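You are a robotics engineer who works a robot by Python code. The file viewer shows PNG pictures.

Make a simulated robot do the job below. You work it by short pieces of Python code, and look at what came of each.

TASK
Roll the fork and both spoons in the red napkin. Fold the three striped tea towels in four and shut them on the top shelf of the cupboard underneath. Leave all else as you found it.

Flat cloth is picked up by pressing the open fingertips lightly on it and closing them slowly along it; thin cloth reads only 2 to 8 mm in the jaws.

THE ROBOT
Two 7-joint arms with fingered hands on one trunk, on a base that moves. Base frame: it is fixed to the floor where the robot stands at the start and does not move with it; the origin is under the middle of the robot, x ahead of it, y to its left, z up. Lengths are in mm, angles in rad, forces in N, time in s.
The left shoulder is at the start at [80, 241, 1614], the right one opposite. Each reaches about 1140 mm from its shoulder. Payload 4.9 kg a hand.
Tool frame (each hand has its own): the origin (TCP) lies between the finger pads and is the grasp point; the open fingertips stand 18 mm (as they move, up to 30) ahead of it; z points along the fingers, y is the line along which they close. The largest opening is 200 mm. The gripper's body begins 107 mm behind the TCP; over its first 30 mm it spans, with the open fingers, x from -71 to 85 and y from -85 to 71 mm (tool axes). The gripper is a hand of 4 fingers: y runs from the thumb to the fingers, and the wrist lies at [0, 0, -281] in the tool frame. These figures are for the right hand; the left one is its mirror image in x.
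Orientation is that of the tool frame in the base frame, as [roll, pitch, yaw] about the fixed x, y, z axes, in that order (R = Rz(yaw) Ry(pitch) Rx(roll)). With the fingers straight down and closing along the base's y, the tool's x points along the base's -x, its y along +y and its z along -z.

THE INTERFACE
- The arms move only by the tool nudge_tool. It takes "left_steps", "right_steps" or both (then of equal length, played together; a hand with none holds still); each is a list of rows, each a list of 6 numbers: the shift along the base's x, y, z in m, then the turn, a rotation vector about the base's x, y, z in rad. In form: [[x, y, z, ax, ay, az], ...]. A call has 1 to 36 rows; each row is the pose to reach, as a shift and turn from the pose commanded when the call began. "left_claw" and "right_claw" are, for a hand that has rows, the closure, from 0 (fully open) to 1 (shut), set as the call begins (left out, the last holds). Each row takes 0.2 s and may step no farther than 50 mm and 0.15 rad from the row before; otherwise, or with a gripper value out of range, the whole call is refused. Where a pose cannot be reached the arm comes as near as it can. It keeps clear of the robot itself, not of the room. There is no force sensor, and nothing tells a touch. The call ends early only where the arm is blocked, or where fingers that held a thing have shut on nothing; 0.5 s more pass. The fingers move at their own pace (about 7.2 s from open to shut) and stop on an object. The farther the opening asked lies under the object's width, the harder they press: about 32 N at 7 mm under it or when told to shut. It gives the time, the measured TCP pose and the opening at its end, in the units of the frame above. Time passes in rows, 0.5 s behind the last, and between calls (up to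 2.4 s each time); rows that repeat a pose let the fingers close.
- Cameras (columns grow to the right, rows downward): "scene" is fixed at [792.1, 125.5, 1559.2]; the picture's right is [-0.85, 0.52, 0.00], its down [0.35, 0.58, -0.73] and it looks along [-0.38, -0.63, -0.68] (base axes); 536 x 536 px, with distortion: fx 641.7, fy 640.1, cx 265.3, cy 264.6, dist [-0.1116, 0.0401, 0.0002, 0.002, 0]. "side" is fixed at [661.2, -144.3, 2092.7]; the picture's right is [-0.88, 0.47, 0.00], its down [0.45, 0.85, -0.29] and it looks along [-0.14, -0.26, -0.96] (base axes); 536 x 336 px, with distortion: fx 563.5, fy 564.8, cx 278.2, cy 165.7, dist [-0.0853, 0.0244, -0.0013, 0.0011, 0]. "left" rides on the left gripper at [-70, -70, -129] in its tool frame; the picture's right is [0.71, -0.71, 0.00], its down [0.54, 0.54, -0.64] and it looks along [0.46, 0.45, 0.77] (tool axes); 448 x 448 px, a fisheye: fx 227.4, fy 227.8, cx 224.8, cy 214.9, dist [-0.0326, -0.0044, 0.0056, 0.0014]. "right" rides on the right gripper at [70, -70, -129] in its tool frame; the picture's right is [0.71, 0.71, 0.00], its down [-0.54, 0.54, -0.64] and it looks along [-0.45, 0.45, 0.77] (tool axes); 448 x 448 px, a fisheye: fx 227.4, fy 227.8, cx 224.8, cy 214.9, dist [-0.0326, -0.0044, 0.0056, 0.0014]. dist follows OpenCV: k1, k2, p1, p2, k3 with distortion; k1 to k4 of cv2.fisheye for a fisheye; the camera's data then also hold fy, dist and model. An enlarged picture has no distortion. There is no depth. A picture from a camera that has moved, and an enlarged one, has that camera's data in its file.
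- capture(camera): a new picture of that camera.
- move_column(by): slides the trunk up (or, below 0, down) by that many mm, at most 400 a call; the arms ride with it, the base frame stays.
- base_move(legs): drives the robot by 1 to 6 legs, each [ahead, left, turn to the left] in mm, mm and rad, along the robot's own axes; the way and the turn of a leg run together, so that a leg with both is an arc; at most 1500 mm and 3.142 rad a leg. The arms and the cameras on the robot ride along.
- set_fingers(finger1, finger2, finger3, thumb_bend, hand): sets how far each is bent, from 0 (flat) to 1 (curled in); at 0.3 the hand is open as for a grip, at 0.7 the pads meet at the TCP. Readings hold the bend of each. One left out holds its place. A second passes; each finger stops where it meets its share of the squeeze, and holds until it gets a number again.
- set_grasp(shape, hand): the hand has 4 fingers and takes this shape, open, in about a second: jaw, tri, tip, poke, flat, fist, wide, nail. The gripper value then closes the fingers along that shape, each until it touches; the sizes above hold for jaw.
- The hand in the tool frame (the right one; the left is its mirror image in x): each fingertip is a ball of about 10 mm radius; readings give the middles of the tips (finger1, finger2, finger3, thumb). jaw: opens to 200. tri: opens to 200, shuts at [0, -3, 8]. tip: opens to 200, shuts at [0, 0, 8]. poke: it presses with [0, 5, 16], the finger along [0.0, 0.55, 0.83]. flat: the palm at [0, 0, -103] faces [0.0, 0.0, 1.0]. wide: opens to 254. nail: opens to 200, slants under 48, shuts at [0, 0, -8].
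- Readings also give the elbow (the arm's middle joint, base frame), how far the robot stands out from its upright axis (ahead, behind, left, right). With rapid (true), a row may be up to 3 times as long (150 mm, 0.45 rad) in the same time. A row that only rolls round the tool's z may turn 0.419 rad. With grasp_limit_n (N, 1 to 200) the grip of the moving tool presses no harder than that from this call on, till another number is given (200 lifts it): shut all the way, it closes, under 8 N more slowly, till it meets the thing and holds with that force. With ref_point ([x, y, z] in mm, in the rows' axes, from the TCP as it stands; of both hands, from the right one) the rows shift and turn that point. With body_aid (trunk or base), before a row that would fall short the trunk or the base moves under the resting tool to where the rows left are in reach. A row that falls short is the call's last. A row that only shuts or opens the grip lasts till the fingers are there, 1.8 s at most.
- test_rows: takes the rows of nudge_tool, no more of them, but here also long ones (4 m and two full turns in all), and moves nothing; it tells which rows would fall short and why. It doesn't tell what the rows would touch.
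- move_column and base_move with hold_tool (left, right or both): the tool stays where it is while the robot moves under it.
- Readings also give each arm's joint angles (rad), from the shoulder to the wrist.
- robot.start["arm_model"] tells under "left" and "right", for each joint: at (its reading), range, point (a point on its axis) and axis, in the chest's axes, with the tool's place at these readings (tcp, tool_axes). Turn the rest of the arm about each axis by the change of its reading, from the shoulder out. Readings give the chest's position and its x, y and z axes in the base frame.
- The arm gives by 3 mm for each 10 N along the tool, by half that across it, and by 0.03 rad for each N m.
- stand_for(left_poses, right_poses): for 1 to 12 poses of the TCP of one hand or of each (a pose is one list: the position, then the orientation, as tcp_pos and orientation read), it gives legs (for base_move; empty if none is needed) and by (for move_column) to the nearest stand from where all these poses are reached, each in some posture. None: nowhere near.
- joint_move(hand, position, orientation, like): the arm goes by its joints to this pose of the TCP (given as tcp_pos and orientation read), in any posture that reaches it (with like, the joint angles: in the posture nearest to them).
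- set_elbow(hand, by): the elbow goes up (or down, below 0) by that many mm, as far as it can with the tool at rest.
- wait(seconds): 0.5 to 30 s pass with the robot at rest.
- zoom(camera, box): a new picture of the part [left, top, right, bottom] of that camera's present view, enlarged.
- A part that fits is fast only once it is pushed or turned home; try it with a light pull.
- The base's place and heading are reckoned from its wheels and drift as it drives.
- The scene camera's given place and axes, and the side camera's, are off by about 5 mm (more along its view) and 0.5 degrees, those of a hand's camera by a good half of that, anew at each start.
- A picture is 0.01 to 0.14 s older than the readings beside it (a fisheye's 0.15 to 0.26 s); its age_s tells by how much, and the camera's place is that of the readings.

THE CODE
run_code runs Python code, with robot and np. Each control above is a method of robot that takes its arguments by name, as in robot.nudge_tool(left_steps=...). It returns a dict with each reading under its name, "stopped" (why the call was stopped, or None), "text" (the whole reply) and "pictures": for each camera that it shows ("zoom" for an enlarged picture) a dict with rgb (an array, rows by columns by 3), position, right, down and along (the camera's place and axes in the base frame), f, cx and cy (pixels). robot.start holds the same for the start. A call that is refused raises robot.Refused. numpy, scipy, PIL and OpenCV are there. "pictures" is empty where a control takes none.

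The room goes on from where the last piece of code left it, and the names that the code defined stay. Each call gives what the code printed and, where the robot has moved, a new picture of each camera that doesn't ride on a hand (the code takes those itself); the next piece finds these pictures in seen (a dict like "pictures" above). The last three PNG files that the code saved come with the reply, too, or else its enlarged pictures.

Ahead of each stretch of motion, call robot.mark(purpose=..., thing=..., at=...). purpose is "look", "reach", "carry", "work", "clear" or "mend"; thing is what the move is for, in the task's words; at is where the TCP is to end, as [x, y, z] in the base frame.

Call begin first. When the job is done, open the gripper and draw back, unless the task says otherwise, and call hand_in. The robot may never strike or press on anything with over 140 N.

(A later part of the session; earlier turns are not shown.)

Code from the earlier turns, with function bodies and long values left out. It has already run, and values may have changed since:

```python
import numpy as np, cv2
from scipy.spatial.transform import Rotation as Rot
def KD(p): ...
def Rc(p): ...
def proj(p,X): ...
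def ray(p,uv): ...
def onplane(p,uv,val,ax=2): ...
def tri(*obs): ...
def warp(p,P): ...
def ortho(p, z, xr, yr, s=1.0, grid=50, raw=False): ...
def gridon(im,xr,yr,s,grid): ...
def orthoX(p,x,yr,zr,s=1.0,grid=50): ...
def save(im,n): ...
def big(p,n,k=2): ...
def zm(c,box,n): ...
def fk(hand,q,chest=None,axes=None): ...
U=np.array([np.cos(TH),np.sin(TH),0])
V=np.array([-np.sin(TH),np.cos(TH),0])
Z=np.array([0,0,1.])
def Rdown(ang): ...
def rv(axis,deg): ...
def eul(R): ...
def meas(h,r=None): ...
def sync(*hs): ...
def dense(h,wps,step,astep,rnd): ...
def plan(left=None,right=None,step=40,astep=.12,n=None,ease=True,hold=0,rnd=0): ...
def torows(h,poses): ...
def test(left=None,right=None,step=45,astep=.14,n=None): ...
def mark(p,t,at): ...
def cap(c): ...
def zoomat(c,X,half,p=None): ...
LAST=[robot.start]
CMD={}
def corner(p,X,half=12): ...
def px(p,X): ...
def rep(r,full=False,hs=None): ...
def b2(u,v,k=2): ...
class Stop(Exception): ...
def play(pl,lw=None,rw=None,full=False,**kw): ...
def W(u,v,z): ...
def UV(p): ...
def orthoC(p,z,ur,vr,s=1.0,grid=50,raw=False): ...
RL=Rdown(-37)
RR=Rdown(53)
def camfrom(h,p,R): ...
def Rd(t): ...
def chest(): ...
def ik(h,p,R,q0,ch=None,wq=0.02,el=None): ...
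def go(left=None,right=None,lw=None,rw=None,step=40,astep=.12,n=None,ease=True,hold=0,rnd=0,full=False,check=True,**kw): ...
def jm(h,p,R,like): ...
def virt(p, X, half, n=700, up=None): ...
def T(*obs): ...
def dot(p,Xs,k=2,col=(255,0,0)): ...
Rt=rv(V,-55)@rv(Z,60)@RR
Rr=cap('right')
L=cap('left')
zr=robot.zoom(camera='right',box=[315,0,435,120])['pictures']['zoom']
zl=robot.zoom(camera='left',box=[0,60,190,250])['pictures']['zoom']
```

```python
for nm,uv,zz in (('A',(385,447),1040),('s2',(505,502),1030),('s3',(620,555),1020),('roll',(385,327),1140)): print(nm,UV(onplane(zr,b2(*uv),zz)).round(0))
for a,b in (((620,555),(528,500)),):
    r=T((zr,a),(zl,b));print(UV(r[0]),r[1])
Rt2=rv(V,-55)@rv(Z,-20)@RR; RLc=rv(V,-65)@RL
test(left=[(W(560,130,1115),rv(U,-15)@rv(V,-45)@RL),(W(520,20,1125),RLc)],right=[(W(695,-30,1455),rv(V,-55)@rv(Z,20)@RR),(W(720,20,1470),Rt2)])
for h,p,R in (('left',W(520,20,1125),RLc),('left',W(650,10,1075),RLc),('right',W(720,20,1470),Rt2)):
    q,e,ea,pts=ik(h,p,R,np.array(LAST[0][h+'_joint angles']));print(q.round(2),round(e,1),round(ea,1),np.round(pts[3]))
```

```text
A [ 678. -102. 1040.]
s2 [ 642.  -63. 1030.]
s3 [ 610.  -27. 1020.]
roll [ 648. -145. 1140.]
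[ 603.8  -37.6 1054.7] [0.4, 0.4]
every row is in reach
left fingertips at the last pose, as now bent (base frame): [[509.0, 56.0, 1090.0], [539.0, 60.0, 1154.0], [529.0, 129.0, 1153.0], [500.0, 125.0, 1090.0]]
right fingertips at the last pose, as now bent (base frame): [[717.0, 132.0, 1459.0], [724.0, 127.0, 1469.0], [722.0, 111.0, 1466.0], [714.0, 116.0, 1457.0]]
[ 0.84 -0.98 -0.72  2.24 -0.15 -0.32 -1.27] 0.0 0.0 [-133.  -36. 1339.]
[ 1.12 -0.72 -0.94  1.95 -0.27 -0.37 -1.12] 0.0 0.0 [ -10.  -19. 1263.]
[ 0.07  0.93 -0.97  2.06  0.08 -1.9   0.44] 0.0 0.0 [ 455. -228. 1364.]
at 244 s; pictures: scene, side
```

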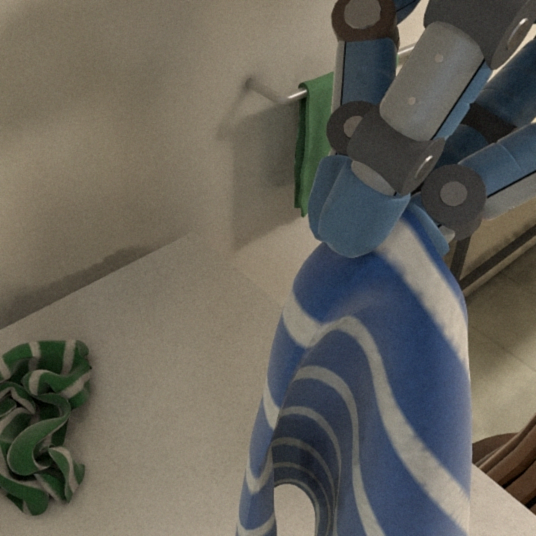

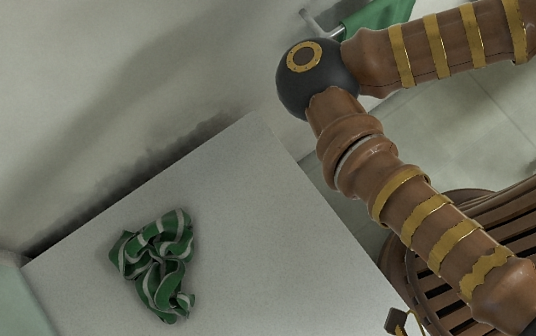

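```python
Rt2=rv(V,-65)@rv(Z,-105)@RR; RLc=rv(Z,-35)@rv(V,-90)@RL
wl=[(W(600,150,1120),rv(Z,-35)@rv(V,-62)@RL),(W(590,90,1140),RLc)]
wr=[(W(690,-55,1485),rv(V,-60)@rv(Z,-22)@RR),(W(720,-10,1530),Rt2)]
test(left=wl,right=wr)
for h,p,R in (('left',W(590,90,1140),RLc),('left',W(720,0,1140),RLc),('right',W(720,-10,1530),Rt2)):
    q,e,ea,pts=ik(h,p,R,np.array(LAST[0][h+'_joint angles']));print(q.round(2),round(e,1),round(ea,1),np.round(pts[3]))
for nm,uv in (('gap',(270,610)),('gap2',(335,515)),('roll',(385,327)),('roll2',(418,380))):
    print(nm,[UV(onplane(zr,b2(*uv),zz)).round(0).tolist() for zz in (1000,1050,1100,1150,1200)])
r=T((zr,(385,327)),(zl,(400,575)));print(UV(r[0]),r[1])
r=T((zr,(360,385)),(zl,(365,597)));print(UV(r[0]),r[1])
```

```text
every row is in reach
left fingertips at the last pose, as now bent (base frame): [[563.0, 136.0, 1105.0], [563.0, 136.0, 1175.0], [595.0, 198.0, 1175.0], [595.0, 198.0, 1105.0]]
right fingertips at the last pose, as now bent (base frame): [[730.0, 97.0, 1534.0], [728.0, 85.0, 1530.0], [720.0, 87.0, 1516.0], [720.0, 100.0, 1521.0]]
[ 1.37 -0.66 -0.54  2.01  1.28 -1.35 -2.51] 0.0 0.0 [ 5.200e+01 -1.000e+00  1.239e+03]
[ 1.39 -0.45 -0.98  1.78  1.24 -0.91 -2.42] 0.0 0.0 [  85.   68. 1201.]
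[-0.1   0.75 -0.66  2.16 -0.21 -1.82  1.6 ] 0.0 0.0 [ 407. -178. 1310.]
gap [[732.0, -50.0, 1000.0], [711.0, -62.0, 1050.0], [690.0, -75.0, 1100.0], [670.0, -87.0, 1150.0], [649.0, -99.0, 1200.0]]
gap2 [[706.0, -80.0, 1000.0], [688.0, -89.0, 1050.0], [670.0, -98.0, 1100.0], [652.0, -107.0, 1150.0], [634.0, -116.0, 1200.0]]
roll [[695.0, -136.0, 1000.0], [678.0, -139.0, 1050.0], [661.0, -142.0, 1100.0], [644.0, -145.0, 1150.0], [628.0, -148.0, 1200.0]]
roll2 [[682.0, -113.0, 1000.0], [667.0, -119.0, 1050.0], [651.0, -124.0, 1100.0], [636.0, -130.0, 1150.0], [620.0, -135.0, 1200.0]]
[ 653.  -143.9 1122.1] [0.6, 0.6]
[ 650.1 -135.6 1149.1] [1.0, 1.0]
at 244 s; pictures: scene, side
```

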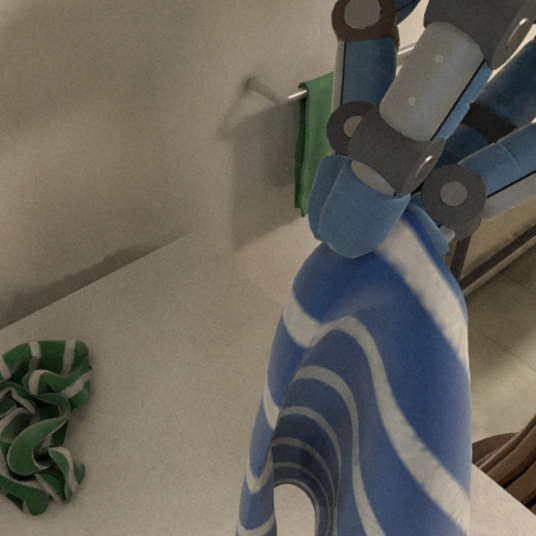

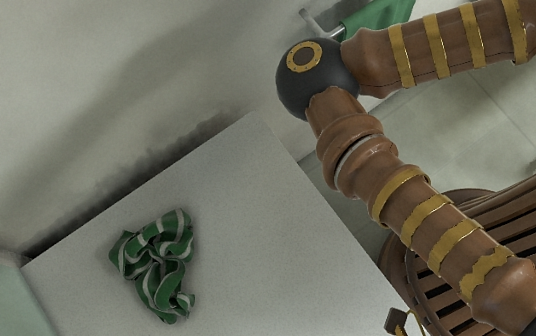

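```python
Rt2=rv(V,-65)@rv(Z,-118)@RR; RLc=rv(Z,-50)@rv(V,-85)@RL
wl=[(W(620,170,1125),rv(Z,-50)@rv(V,-62)@rv(Z,25)@RL),(W(615,125,1140),RLc)]
wr=[(W(690,-55,1485),rv(V,-60)@rv(Z,-29)@RR),(W(720,-10,1530),Rt2)]
mark('reach','blue striped tea towel, its second corner',W(720,0,1130))
go(left=wl,right=wr,lw=70,astep=.14,hold=2,rnd=1)
Rr=cap('right');L=cap('left')
big(L,'L');big(Rr,'R')
```

```text
t=250.1 stopped=None
 l [591.8, 209.2, 1139.6] err [0.2, -0.2, -0.4] 0.2deg w=69.5 elbow [89.0, 101.0, 1187.0] q [1.44, -0.38, -0.68, 1.92, 1.24, -1.55, -2.31]
 r [714.4, 89.9, 1530.0] err [0.0, -0.4, 0.0] 0.3deg w=0.0 elbow [379.0, -144.0, 1293.0] q [-0.25, 0.69, -0.49, 2.16, -0.3, -1.8, 1.7]
at 250 s; pictures: scene, side, L.png, R.png
```

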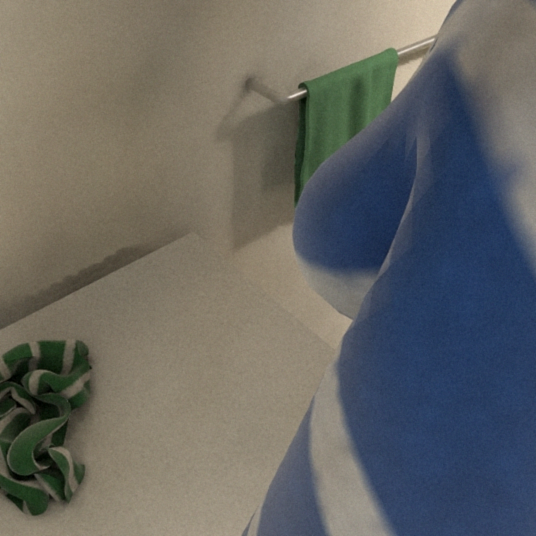

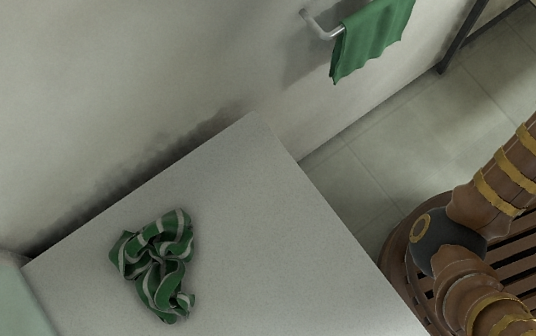

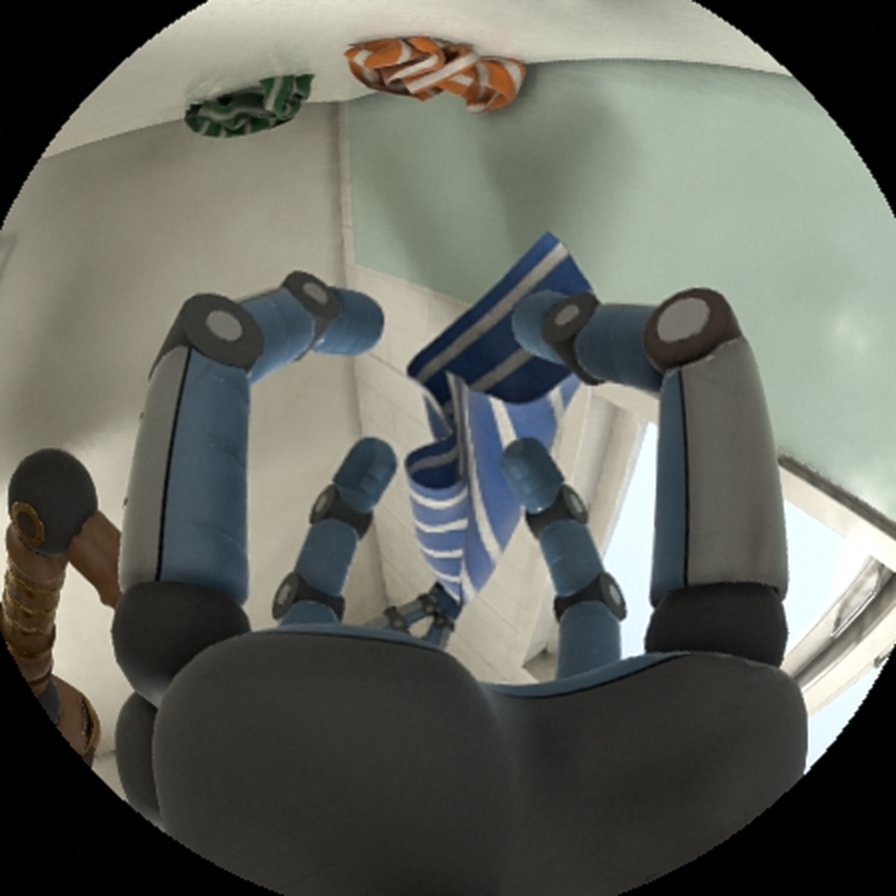

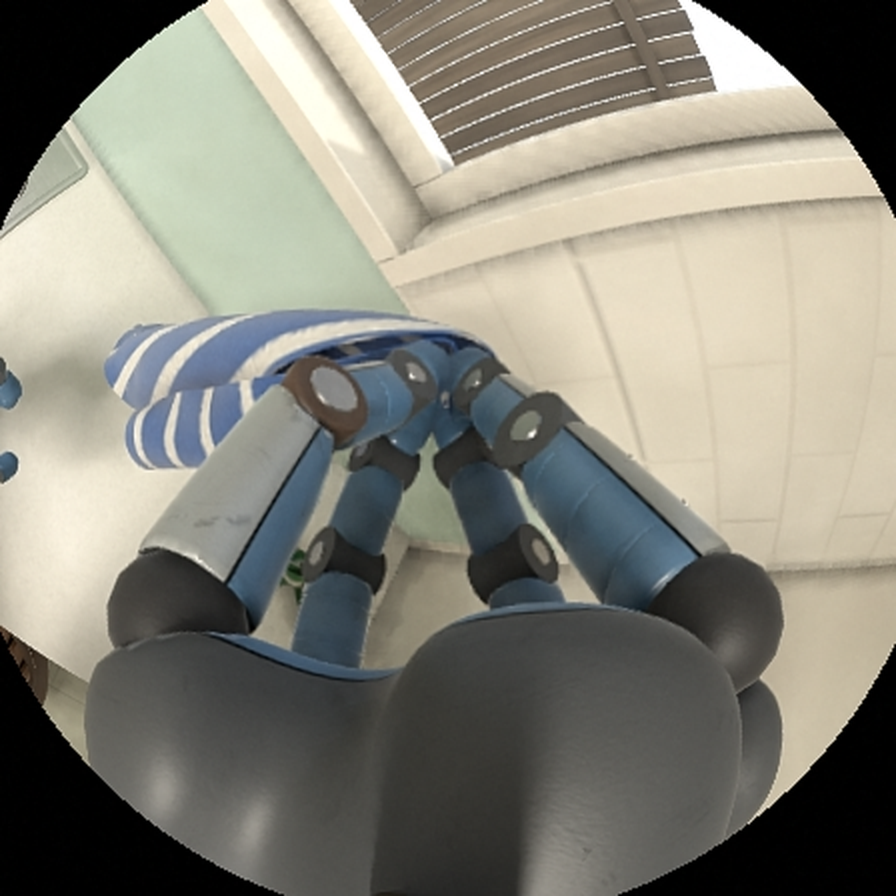

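```python
Rr=cap('right');L=cap('left')
zr=robot.zoom(camera='right',box=[40,140,150,250])['pictures']['zoom']
zl=robot.zoom(camera='left',box=[150,105,350,305])['pictures']['zoom']
def flip(p):
    q=dict(p);q['rgb']=np.ascontiguousarray(p['rgb'][::-1,::-1]);h,w=p['rgb'].shape[:2]
    q['right']=-np.array(p['right']);q['down']=-np.array(p['down']);q['cx']=w-1-p['cx'];q['cy']=h-1-p['cy'];return q
zl=flip(zl)
big(zr,'zr');big(zl,'zl')
print(UV(np.array(Rr['position'])),UV(np.array(L['position'])))
```

```text
[ 622.4   76.6 1625.7] [ 526.1  230.5 1052. ]
at 253 s; pictures: zr.png, zl.png
```

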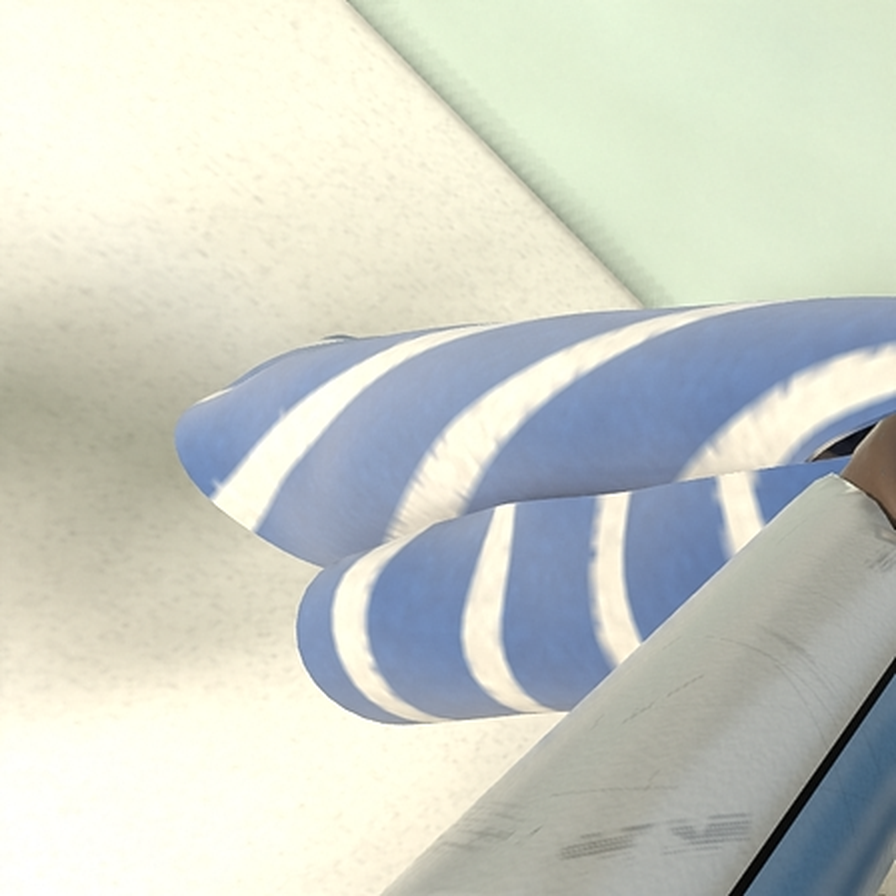

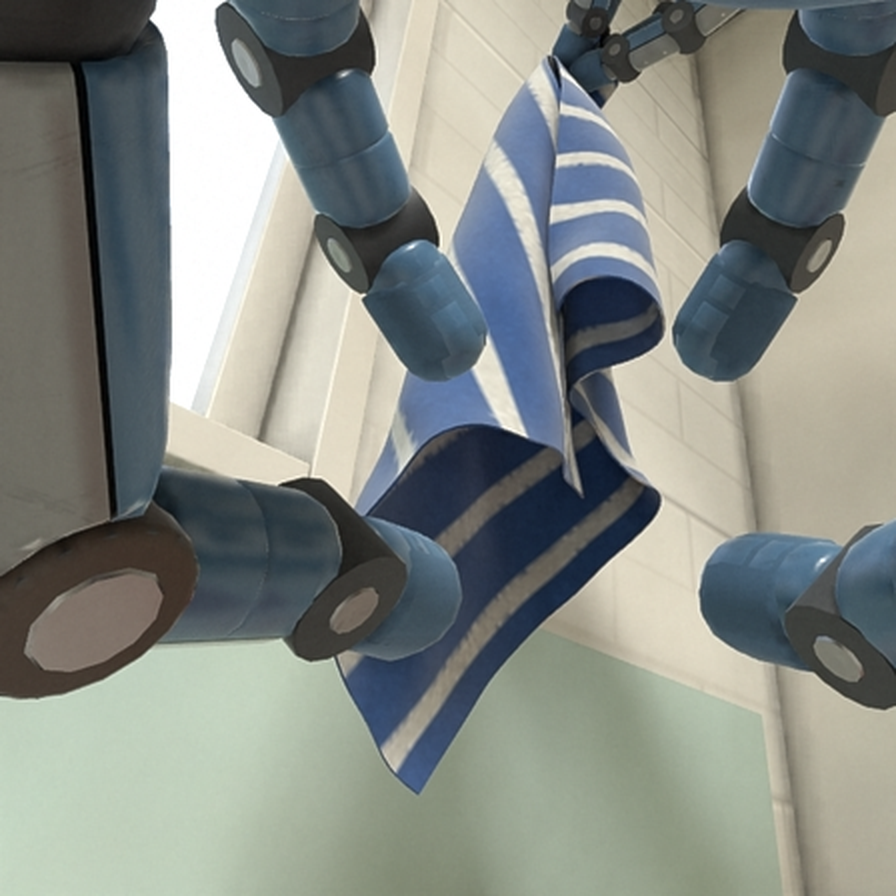

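```python
zl1=zl; zr1=zr
z=flip(robot.zoom(camera='left',box=[192,165,267,240])['pictures']['zoom']);big(z,'z1');zl2=z
for a,b in (((215,500),(497,428)),((255,530),(525,437)),((205,400),(400,460))):
    r=T((zr,a),(zl,b));print(UV(r[0]).round(0),r[1])
for nm,uv in (('tip',(583,497)),('turn',(560,452)),('B',(418,793))):
    c=np.array(zl['position']);d=np.array(ray(zl,b2(*uv)))
    d=d if d.ndim==1 else d[1]
    print(nm,[UV(c+d/np.linalg.norm(d)*t).round(0).tolist() for t in (250,280,310,340,370)])
```

```text
[ 705.   61. 1208.] [1.1, 1.1]
[ 703.   49. 1210.] [0.4, 0.4]
[ 728.   82. 1193.] [1.9, 1.9]
Traceback (most recent call last):
  File "code105", line 7, in <module>
    d=d if d.ndim==1 else d[1]
                          ~^^^
IndexError: index 1 is out of bounds for axis 0 with size 1
at 255 s; pictures: z1.png
```

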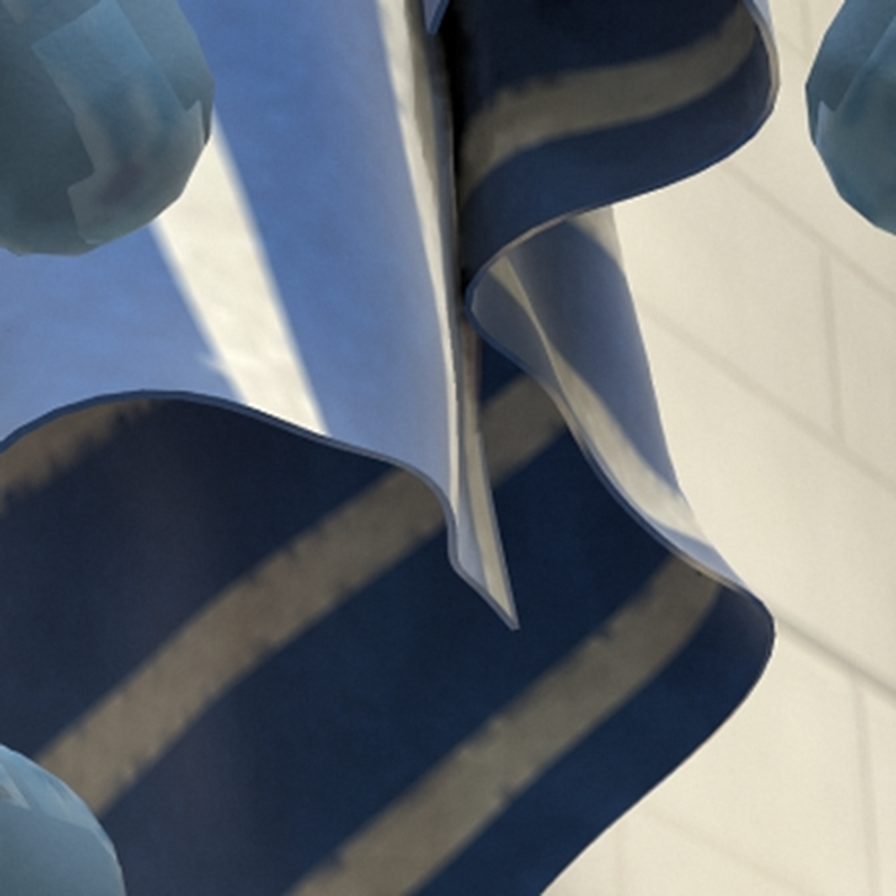

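```python
def rayd(p,uv):
    d=np.array(ray(p,b2(*uv))).ravel();return np.array(p['position'],float),d/np.linalg.norm(d)
P=CMD['right'][0]+10*CMD['right'][1][:,2]
s3=W(704,55,1209)
for nm,p,uv in (('A',zl2,(516,628)),('s2',zl2,(450,520)),('B',zl1,(418,793)),('D',zl2,(432,30)),('fold',zl2,(775,630))):
    c,d=rayd(p,uv)
    print(nm,[(UV(c+d*t).round(0).tolist(),round(np.linalg.norm(c+d*t-s3)),round(np.linalg.norm(c+d*t-P))) for t in (300,320,340,360,380,400)])
def track(h,wps,q0=None,n=6):
    q=np.array(LAST[0][h+'_joint angles']) if q0 is None else q0
    p0,R0=CMD[h]
    for p,R in wps:
        for s in np.linspace(0,1,n+1)[1:]:
            Rs=Rot.from_rotvec(s*Rot.from_matrix(R@R0.T).as_rotvec()).as_matrix()@R0
            q,e,ea,pts=ik(h,p0+(p-p0)*s,Rs,q)
        print(h,UV(p).round(0),q.round(2),round(e,1),round(ea,1),np.round(pts[3]));p0,R0=p,R
track('right',[(W(700,-10,1680),Rt2)])
Rup=rv(Z,-50)@rv(V,-160)@RL
track('left',[(W(700,20,1300),Rup),(W(725,0,1375),Rup)])
test(left=[(W(700,20,1300),Rup),(W(725,0,1375),Rup)],right=[(W(700,-10,1680),Rt2)])
```

```text
A [([696.0, 27.0, 1192.0], 34, 338), ([708.0, 13.0, 1201.0], 43, 326), ([719.0, -0.0, 1210.0], 57, 316), ([730.0, -14.0, 1220.0], 75, 306), ([742.0, -28.0, 1229.0], 93, 298), ([753.0, -41.0, 1238.0], 112, 290)]
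s2 [([698.0, 36.0, 1202.0], 21, 328), ([710.0, 23.0, 1212.0], 32, 316), ([721.0, 10.0, 1222.0], 50, 304), ([733.0, -3.0, 1232.0], 69, 294), ([744.0, -16.0, 1242.0], 88, 284), ([756.0, -29.0, 1252.0], 107, 275)]
B [([753.0, 40.0, 1098.0], 122, 431), ([768.0, 28.0, 1101.0], 128, 428), ([784.0, 15.0, 1104.0], 137, 426), ([799.0, 2.0, 1108.0], 149, 424), ([814.0, -10.0, 1111.0], 161, 424), ([829.0, -23.0, 1114.0], 176, 424)]
D [([679.0, 62.0, 1248.0], 46, 292), ([690.0, 51.0, 1260.0], 54, 275), ([700.0, 40.0, 1274.0], 66, 259), ([710.0, 28.0, 1286.0], 82, 243), ([720.0, 17.0, 1300.0], 99, 228), ([730.0, 6.0, 1313.0], 118, 214)]
fold [([673.0, 9.0, 1191.0], 58, 340), ([683.0, -6.0, 1200.0], 65, 329), ([693.0, -20.0, 1210.0], 76, 319), ([703.0, -35.0, 1219.0], 91, 309), ([712.0, -50.0, 1228.0], 107, 301), ([722.0, -65.0, 1237.0], 124, 294)]
right [ 700.  -10. 1680.] [-0.51  0.97 -0.18  2.11 -0.39 -2.01  1.46] 0.0 0.0 [ 421.  -38. 1394.]
left [ 700.   20. 1300.] [ 1.87 -0.38 -1.54  1.32  2.45 -1.5  -3.  ] 37.3 6.7 [ 170.  100. 1198.]
left [ 725.    0. 1375.] [ 1.87 -0.45 -1.57  1.45  2.38 -1.36 -2.95] 39.2 6.9 [ 178.   71. 1211.]
left hand would fall short: row 8, 9, 10, 11, 12 (row 8: joint 1 at its end (1 is at the shoulder); short by 14.0 mm and 0.087 rad; another posture of the arm reaches the last pose; with body_aid the robot looks for a place from which the rows are in reach)
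left fingertips at the last pose, as now bent (base frame): [[721.0, 56.0, 1372.0], [676.0, 95.0, 1393.0], [719.0, 143.0, 1393.0], [763.0, 103.0, 1372.0]]
right fingertips at the last pose, as now bent (base frame): [[709.0, 89.0, 1684.0], [706.0, 80.0, 1674.0], [699.0, 90.0, 1664.0], [702.0, 99.0, 1672.0]]
at 255 s; pictures: scene, side
```

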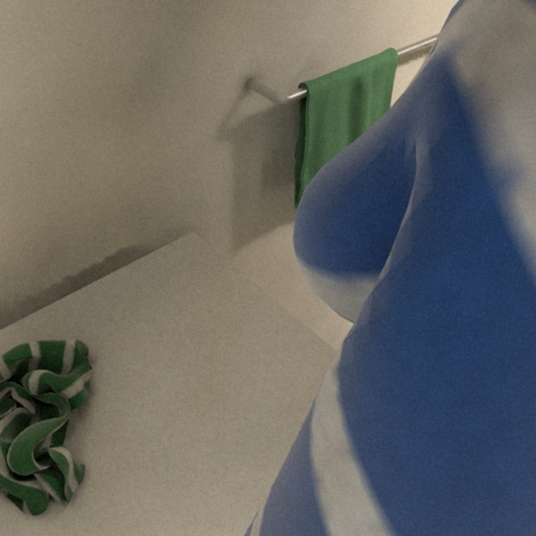

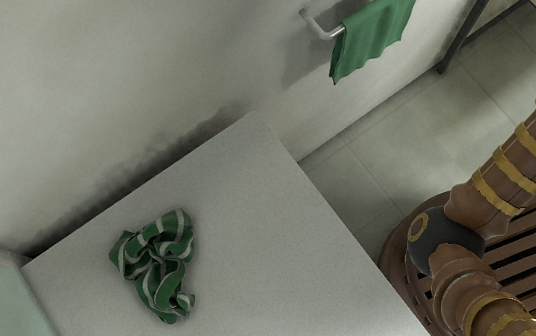

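```python
Rup=rv(Z,-45)@rv(V,-162)@RL@rv(Z,-90)
Aest=W(710,-4,1340)
tgt=Aest+rv(Z,-50)@U*-18+Z*16
so=tgt-8*Rup[:,2]-75*Rup[:,2]
print(UV(so),Rup[:,2])
Rmid=rv(Z,-45)@rv(V,-125)@RL@rv(Z,-50)
wl=[(W(645,80,1200),Rmid),(so,Rup)]
wr=[(W(710,-5,1600),Rt2),(W(700,0,1650),Rt2)]
test(left=wl,right=wr)
track('left',wl+[(so+75*Rup[:,2],Rup)])
test(left=wl+[(so+75*Rup[:,2],Rup)])
```

```text
[ 680.3   27.9 1277.1] [ 0.24679194 -0.18597107  0.95105652]
every row is in reach
left fingertips at the last pose, as now bent (base frame): [[629.0, 114.0, 1294.0], [667.0, 164.0, 1295.0], [715.0, 128.0, 1275.0], [677.0, 78.0, 1275.0]]
right fingertips at the last pose, as now bent (base frame): [[708.0, 99.0, 1654.0], [705.0, 90.0, 1644.0], [698.0, 100.0, 1634.0], [700.0, 109.0, 1642.0]]
left [ 645.   80. 1200.] [ 1.65 -0.42 -0.95  1.52  1.88 -1.51 -1.89] 0.0 0.0 [ 127.   90. 1195.]
left [ 680.   28. 1277.] [ 1.87 -0.35 -1.57  1.25  2.54 -1.56 -1.58] 32.6 5.8 [ 165.  113. 1192.]
left [ 697.   12. 1348.] [ 1.87 -0.42 -1.57  1.38  2.47 -1.45 -1.51] 28.2 5.0 [ 175.   83. 1205.]
every row is in reach
left fingertips at the last pose, as now bent (base frame): [[648.0, 100.0, 1366.0], [685.0, 150.0, 1366.0], [734.0, 114.0, 1346.0], [695.0, 64.0, 1346.0]]
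at 255 s; pictures: scene, side
```

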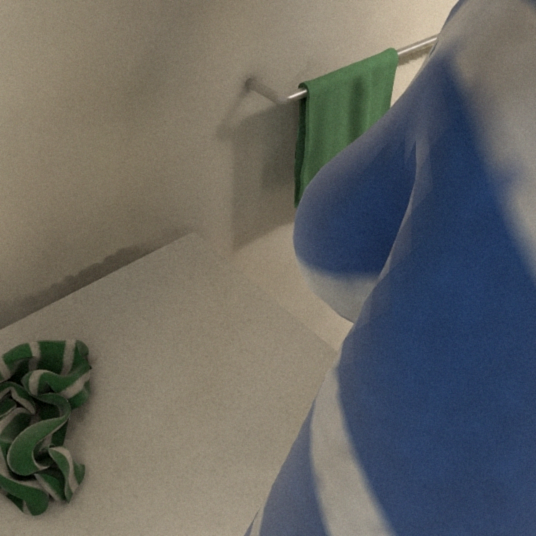

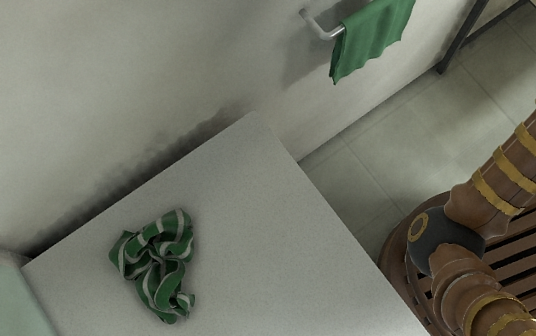

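```python
P1=CMD['right'][0].copy()
mark('reach','blue striped tea towel, its second corner',tgt)
go(left=wl,right=wr,lw=44,astep=.13,hold=3,rnd=1,full=True)
```

```text
t=260.8 stopped=None
 l [670.3, 123.0, 1277.1] err [0.5, 0.7, 0.0] 0.2deg w=44.1 elbow [222.0, 198.0, 1189.0] q [-0.4, 0.25, 0.39, 1.0, 2.87, -1.65, -1.8]
    tips [[-31.7, 1.1, 7.3], [-0.1, 31.9, 8.0], [30.8, -0.4, 8.2], [0.7, -32.1, 8.0]] bend [0.61, 0.61, 0.61, 0.61]
 r [693.7, 97.5, 1650.0] err [0.5, 0.1, 0.0] 0.3deg w=0.0 elbow [434.0, -88.0, 1383.0] q [-0.37, 0.95, -0.38, 2.13, -0.28, -2.02, 1.63]
    tips [[9.1, 3.4, 11.7], [-3.8, 7.3, 12.8], [-10.7, -4.7, 10.8], [-0.2, -10.6, 10.0]] bend [0.67, 0.66, 0.68, 0.7]
at 261 s; pictures: scene, side
```

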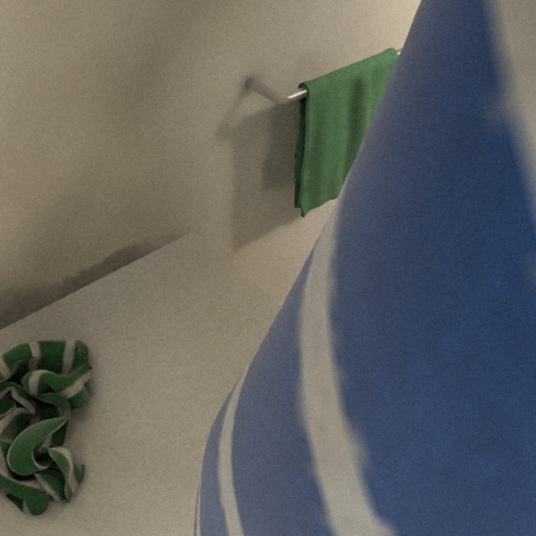

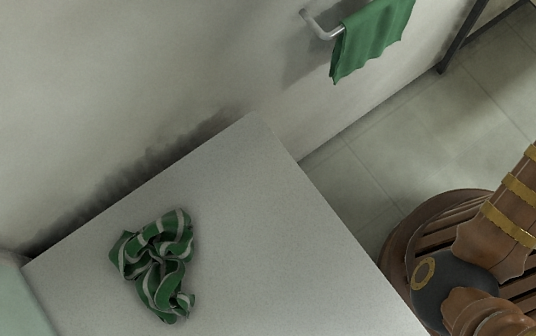

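```python
L=cap('left')
def shifted(p,d):
    q=dict(p);q['position']=np.array(p['position'],float)+d;return q
dP=CMD['right'][0]-P1
zl=robot.zoom(camera='left',box=[140,70,310,240])['pictures']['zoom']
big(L,'L');save(dot(zl,[Aest]),'zl')
```

```text
at 261 s; pictures: L.png, zl.png
```

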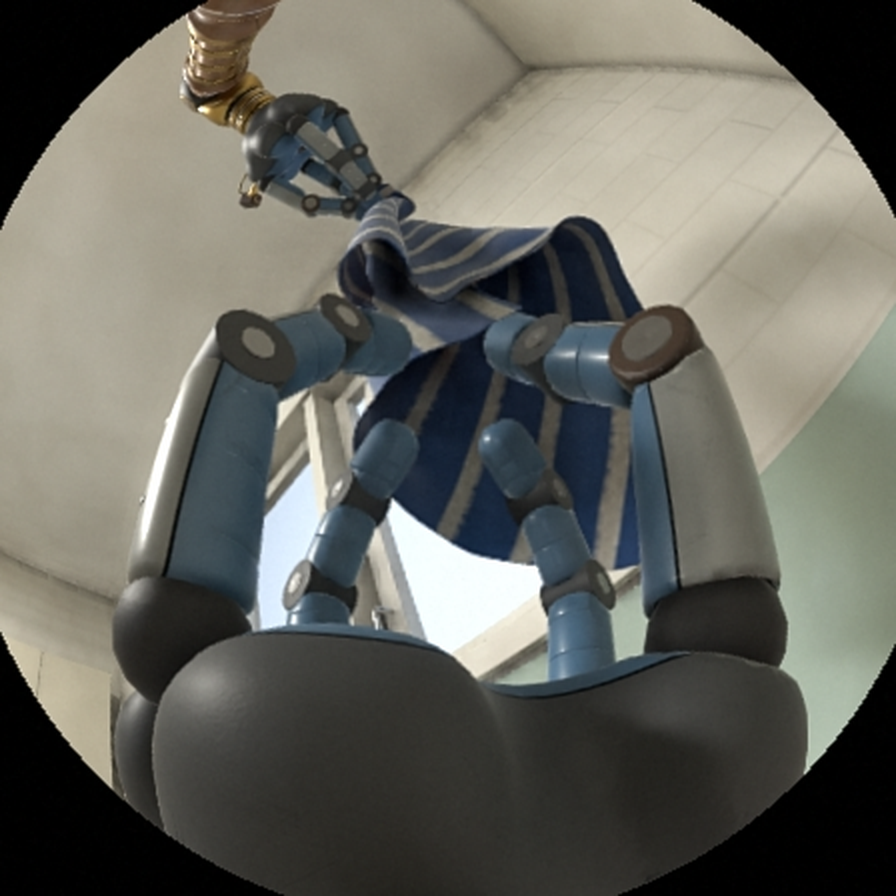

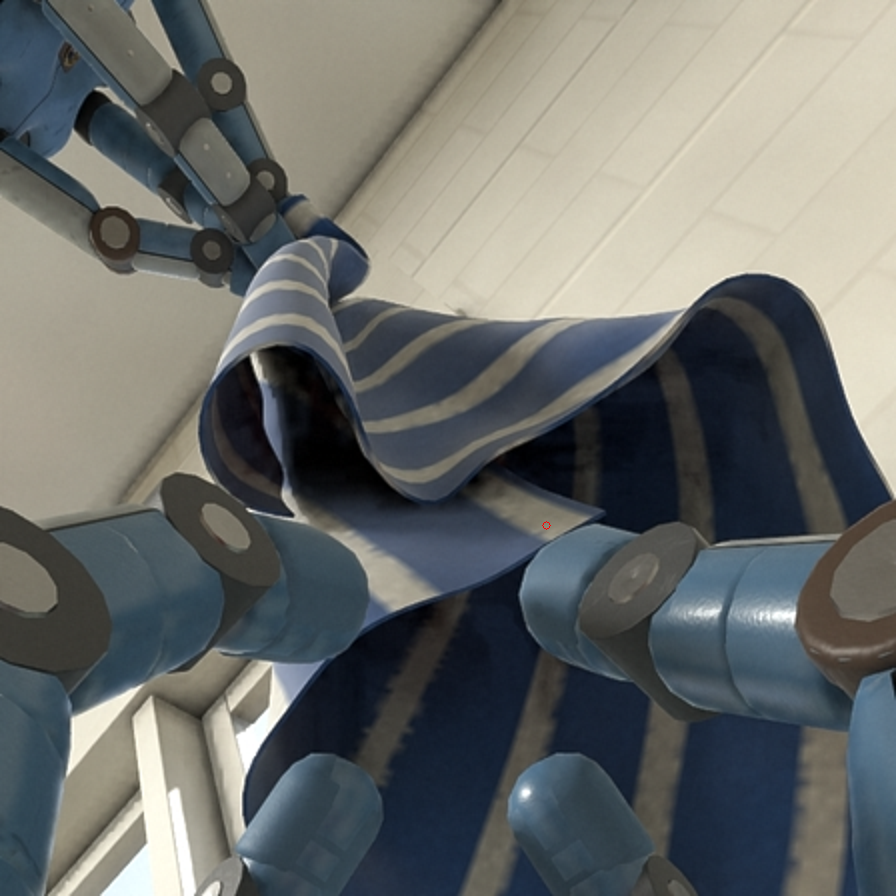

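```python
z2s=shifted(zl2,dP); z1s=shifted(zl1,dP)
for nm,pa,a,b in (('A',z2s,(516,628),(605,512)),('s1',z2s,(488,598),(553,537)),('s2a',z2s,(450,545),(441,594)),('s2b',z2s,(447,505),(390,614)),('D',z2s,(432,32),(293,516)),('fold',z2s,(470,300),(430,502)),('fold2',z2s,(775,630),(765,275))):
    r=T((pa,a),(zl,b));print(nm,UV(r[0]).round(0),r[1])
r=T((z1s,(418,793)),(L,(640,567)));print('Bish',UV(r[0]).round(0),r[1])
print(UV(np.array(zl['position'])))
```

```text
A [ 722.  -16. 1347.] [2.1, 2.1]
s1 [ 716.   -3. 1345.] [1.2, 1.2]
s2a [ 699.   23. 1337.] [0.3, 0.3]
s2b [ 691.   33. 1335.] [0.6, 0.6]
D [ 687.   43. 1401.] [1.0, 1.0]
fold [ 705.   14. 1381.] [1.0, 1.0]
fold2 [ 724.  -82. 1373.] [4.4, 4.4]
Bish [ 768.   22. 1223.] [2.8, 2.8]
[ 582.2  -12.8 1153.7]
at 261 s; pictures: none, as the robot has not moved
```

```python
tgt=W(713,-1,1358);pA=tgt-8*Rup[:,2]
go(left=[(pA-35*Z,Rup),(pA,Rup)],n=6,hold=1)
zl=robot.zoom(camera='left',box=[165,110,285,230])['pictures']['zoom']
save(dot(zl,[W(722,-15,1347),tgt]),'zl')
```

```text
t=262.6 stopped=None
 l [704.5, 100.3, 1350.0] err [0.3, 0.6, -0.4] 0.2deg w=44.1 elbow [231.0, 168.0, 1197.0] q [-0.6, 0.3, 0.62, 1.15, 2.78, -1.49, -1.74]
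at 263 s; pictures: scene, side, zl.png
```

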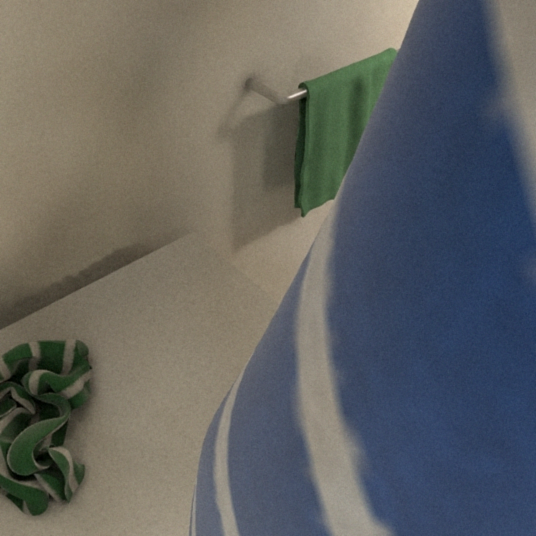

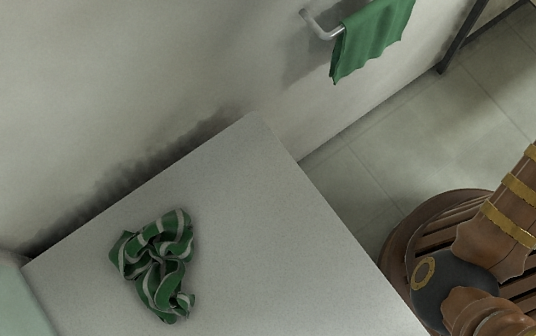

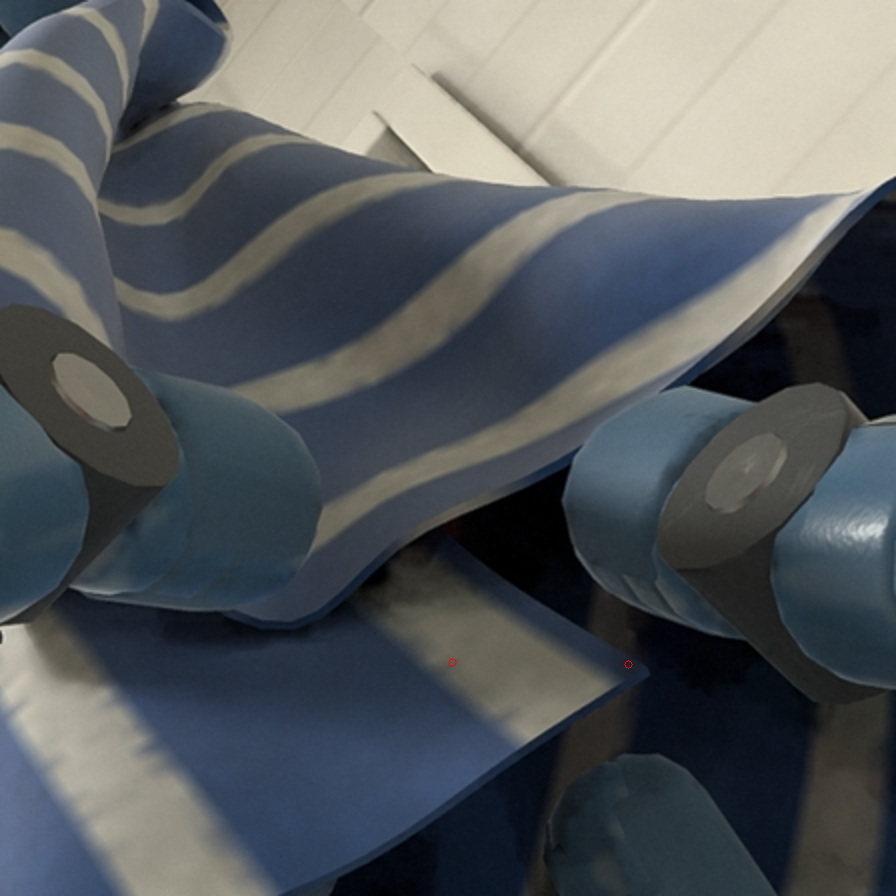

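```python
go(left=[(pA,Rup)],lw=0,n=1,hold=2,grasp_limit_n=20,check=False,full=True)
zl=robot.zoom(camera='left',box=[150,100,300,250])['pictures']['zoom'];big(zl,'zl')
def RLk(roll,th): return rv(U,th)@rv(Z,roll)@Rup
def RRk(s): return rv(U,25*s)@rv(V,-65+35*s)@rv(Z,-118+190*min(1,s*1.25))@RR
def tipto(p,R): return (p-11*R[:,2],R)
wl=[tipto(W(660,10,1368),RLk(-75,5)),tipto(W(615,50,1362),RLk(-150,30)),tipto(W(600,45,1325),RLk(-205,75)),tipto(W(600,10,1280),RLk(-220,115)),tipto(W(600,-10,1250),rv(V,-15)@RLk(-220,155))]
wr=[tipto(W(690,-25,1635),RRk(.2)),tipto(W(665,-80,1585),RRk(.4)),tipto(W(635,-165,1490),RRk(.6)),tipto(W(610,-245,1370),RRk(.8)),tipto(W(600,-285,1250),RRk(1))]
for a,b in zip(wl,wr): print(round(np.linalg.norm(a[0]+11*a[1][:,2]-b[0]-11*b[1][:,2])),(np.array([U,V,Z])@a[1][:,2]).round(2))
test(left=wl,right=wr,n=36)
```

```text
t=266.8 stopped=None
 l [704.3, 100.3, 1350.0] err [0.1, 0.6, -0.4] 0.1deg w=0.0 elbow [231.0, 168.0, 1197.0] q [-0.59, 0.3, 0.62, 1.14, 2.78, -1.49, -1.74]
    tips [[-10.7, -3.1, 12.9], [1.8, 10.3, 12.3], [10.4, 0.5, 12.6], [-0.2, -11.3, 10.5]] bend [0.65, 0.67, 0.67, 0.7]
271 [-0.15 -0.35  0.92]
263 [-0.3  -0.41  0.86]
269 [-0.11 -0.84  0.53]
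271 [-0.03 -0.99 -0.12]
275 [ 0.16 -0.68 -0.71]
left hand would fall short: row 23, 24, 25, 26, 27, 28, 29, 30, 31, 32, 33, 34, 35, 36 (row 23: joint 5 at its end (1 is at the shoulder); short by 3.0 mm and 3.473 rad; another posture of the arm reaches the last pose; with body_aid the robot looks for a place from which the rows are in reach)
right hand would fall short: row 33, 34, 35, 36 (row 33: joint 6, 7 at its end (1 is at the shoulder); short by 23.0 mm and 0.052 rad; another posture of the arm reaches the last pose; with body_aid the robot looks for a place from which the rows are in reach)
left fingertips at the last pose, as now bent (base frame): [[606.0, 77.0, 1248.0], [589.0, 77.0, 1243.0], [588.0, 67.0, 1252.0], [602.0, 68.0, 1257.0]]
right fingertips at the last pose, as now bent (base frame): [[626.0, -199.0, 1244.0], [633.0, -190.0, 1253.0], [644.0, -199.0, 1256.0], [640.0, -208.0, 1248.0]]
at 267 s; pictures: scene, side, zl.png
```

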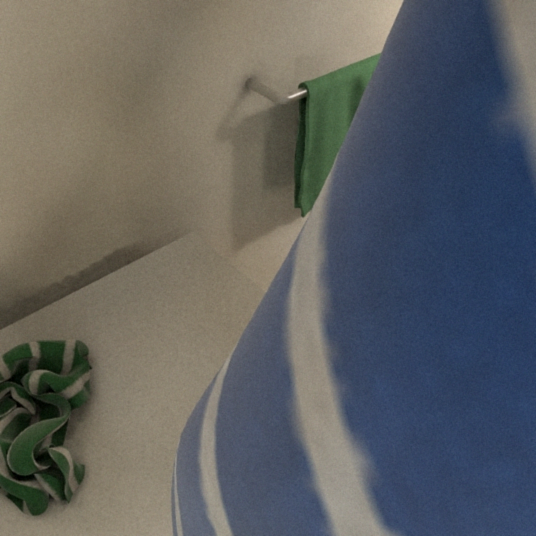

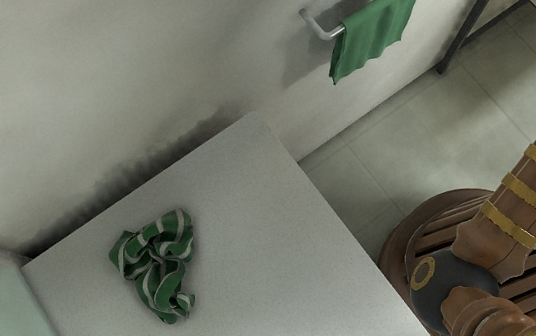

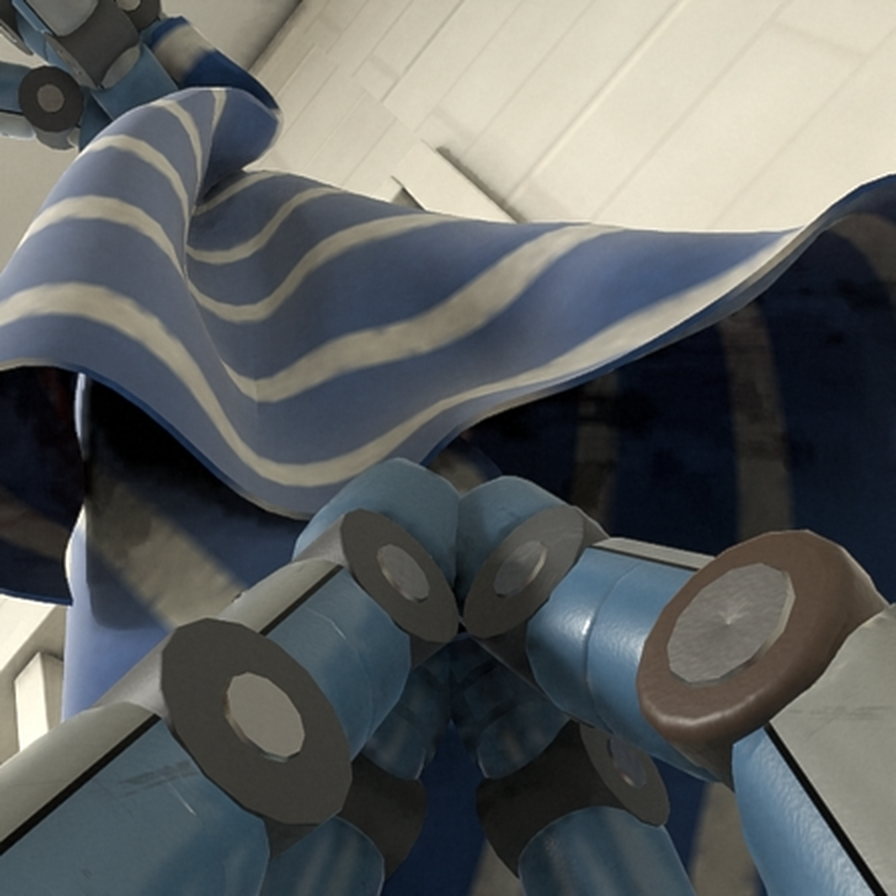

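```python
def RRk(s): return rv(U,22*s)@rv(V,-65+20*s)@rv(Z,-118+185*min(1,s*1.25))@RR
wl=[tipto(W(665,10,1368),RLk(-75,5)),tipto(W(630,50,1362),RLk(-150,30)),tipto(W(625,45,1320),RLk(-205,75)),tipto(W(630,10,1270),RLk(-220,115)),tipto(W(640,-10,1230),rv(V,-25)@RLk(-220,150))]
wr=[tipto(W(695,-25,1635),RRk(.2)),tipto(W(680,-80,1585),RRk(.4)),tipto(W(660,-165,1485),RRk(.6)),tipto(W(645,-245,1360),RRk(.8)),tipto(W(640,-285,1230),RRk(1))]
track('left',wl);track('right',wr)
test(left=wl[:2],right=wr[:2],n=30)
```

```text
left [ 667.   14. 1358.] [-0.29  0.41  0.39  1.    2.59 -1.87 -0.45] 0.0 0.0 [ 290.  200. 1217.]
left [ 633.   54. 1352.] [-0.08  0.38  0.19  1.05  2.59 -1.98  0.93] 0.0 0.0 [ 285.  237. 1212.]
left [ 626.   54. 1314.] [ 0.14  0.2   0.13  1.44  2.12 -1.75  2.15] 0.0 0.0 [ 209.  269. 1182.]
left [ 630.   21. 1271.] [ 0.2   0.2   0.07  1.77  1.5  -1.78  2.66] 0.0 0.0 [ 210.  275. 1183.]
left [ 637.   -2. 1237.] [ 0.14  0.15 -0.06  2.12  0.83 -1.73  2.51] 0.0 0.0 [ 189.  258. 1176.]
right [ 685.  -25. 1640.] [-0.66  0.9   0.04  2.18 -0.46 -2.01  0.56] 0.0 0.0 [ 380.   -6. 1367.]
right [ 671.  -81. 1591.] [-0.8   0.84  0.35  2.3  -0.45 -2.01 -0.41] 0.0 0.0 [ 342.   14. 1344.]
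right [ 651. -166. 1491.] [-0.78  0.65  0.61  2.42 -0.2  -2.01 -1.25] 0.0 0.0 [ 311.  -41. 1279.]
right [ 637. -247. 1367.] [-0.58  0.32  0.66  2.41  0.22 -1.86 -1.93] 0.0 0.0 [ 241. -162. 1201.]
right [ 632. -288. 1237.] [-0.57  0.09  0.76  2.25  0.46 -1.6  -1.95] 0.0 0.0 [ 157. -222. 1172.]
every row is in reach
left fingertips at the last pose, as now bent (base frame): [[623.0, 143.0, 1369.0], [621.0, 128.0, 1360.0], [609.0, 132.0, 1358.0], [611.0, 146.0, 1365.0]]
right fingertips at the last pose, as now bent (base frame): [[684.0, 25.0, 1586.0], [690.0, 14.0, 1592.0], [686.0, 4.0, 1582.0], [679.0, 12.0, 1576.0]]
at 268 s; pictures: scene, side
```

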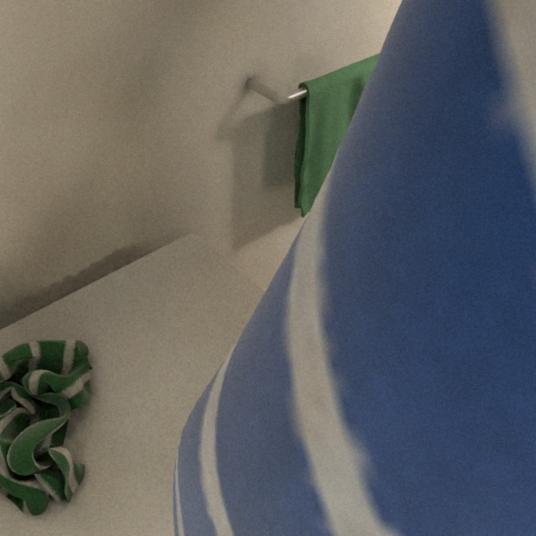

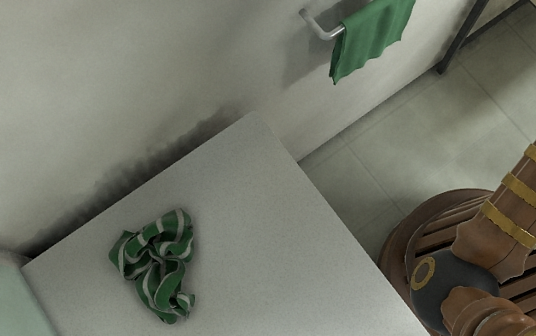

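```python
def RRk(s): return rv(U,22*s)@rv(V,np.interp(s,[0,.2,.4,.6,.8,1],[-65,-76,-80,-70,-56,-42]))@rv(Z,-118+185*min(1,s*1.25))@RR
wr=[tipto(W(700,-25,1635),RRk(.2)),tipto(W(690,-80,1585),RRk(.4)),tipto(W(670,-165,1485),RRk(.6)),tipto(W(650,-245,1360),RRk(.8)),tipto(W(640,-285,1230),RRk(1))]
mark('work','blue striped tea towel, spread between both hands',W(640,-10,1230))
go(left=wl[:2],right=wr[:2],astep=.14,rnd=1)
L=cap('left');Rr=cap('right');big(L,'L');big(Rr,'R')
test(left=wl[2:],right=wr[2:],n=30)
```

```text
t=273.3 stopped=None
 l [619.5, 142.0, 1352.3] err [-0.0, -0.1, -0.2] 0.3deg w=0.0 elbow [280.0, 232.0, 1212.0] q [-0.09, 0.37, 0.2, 1.06, 2.6, -1.98, 0.94]
 r [683.5, 14.6, 1586.8] err [-0.2, -0.4, -0.1] 0.4deg w=0.0 elbow [414.0, -295.0, 1318.0] q [0.26, 0.8, -0.97, 2.41, -0.19, -1.72, 0.48]
every row is in reach
left fingertips at the last pose, as now bent (base frame): [[644.0, 83.0, 1228.0], [628.0, 80.0, 1223.0], [627.0, 70.0, 1232.0], [639.0, 76.0, 1238.0]]
right fingertips at the last pose, as now bent (base frame): [[668.0, -192.0, 1222.0], [673.0, -185.0, 1232.0], [683.0, -194.0, 1238.0], [678.0, -203.0, 1229.0]]
at 274 s; pictures: scene, side, L.png, R.png
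```

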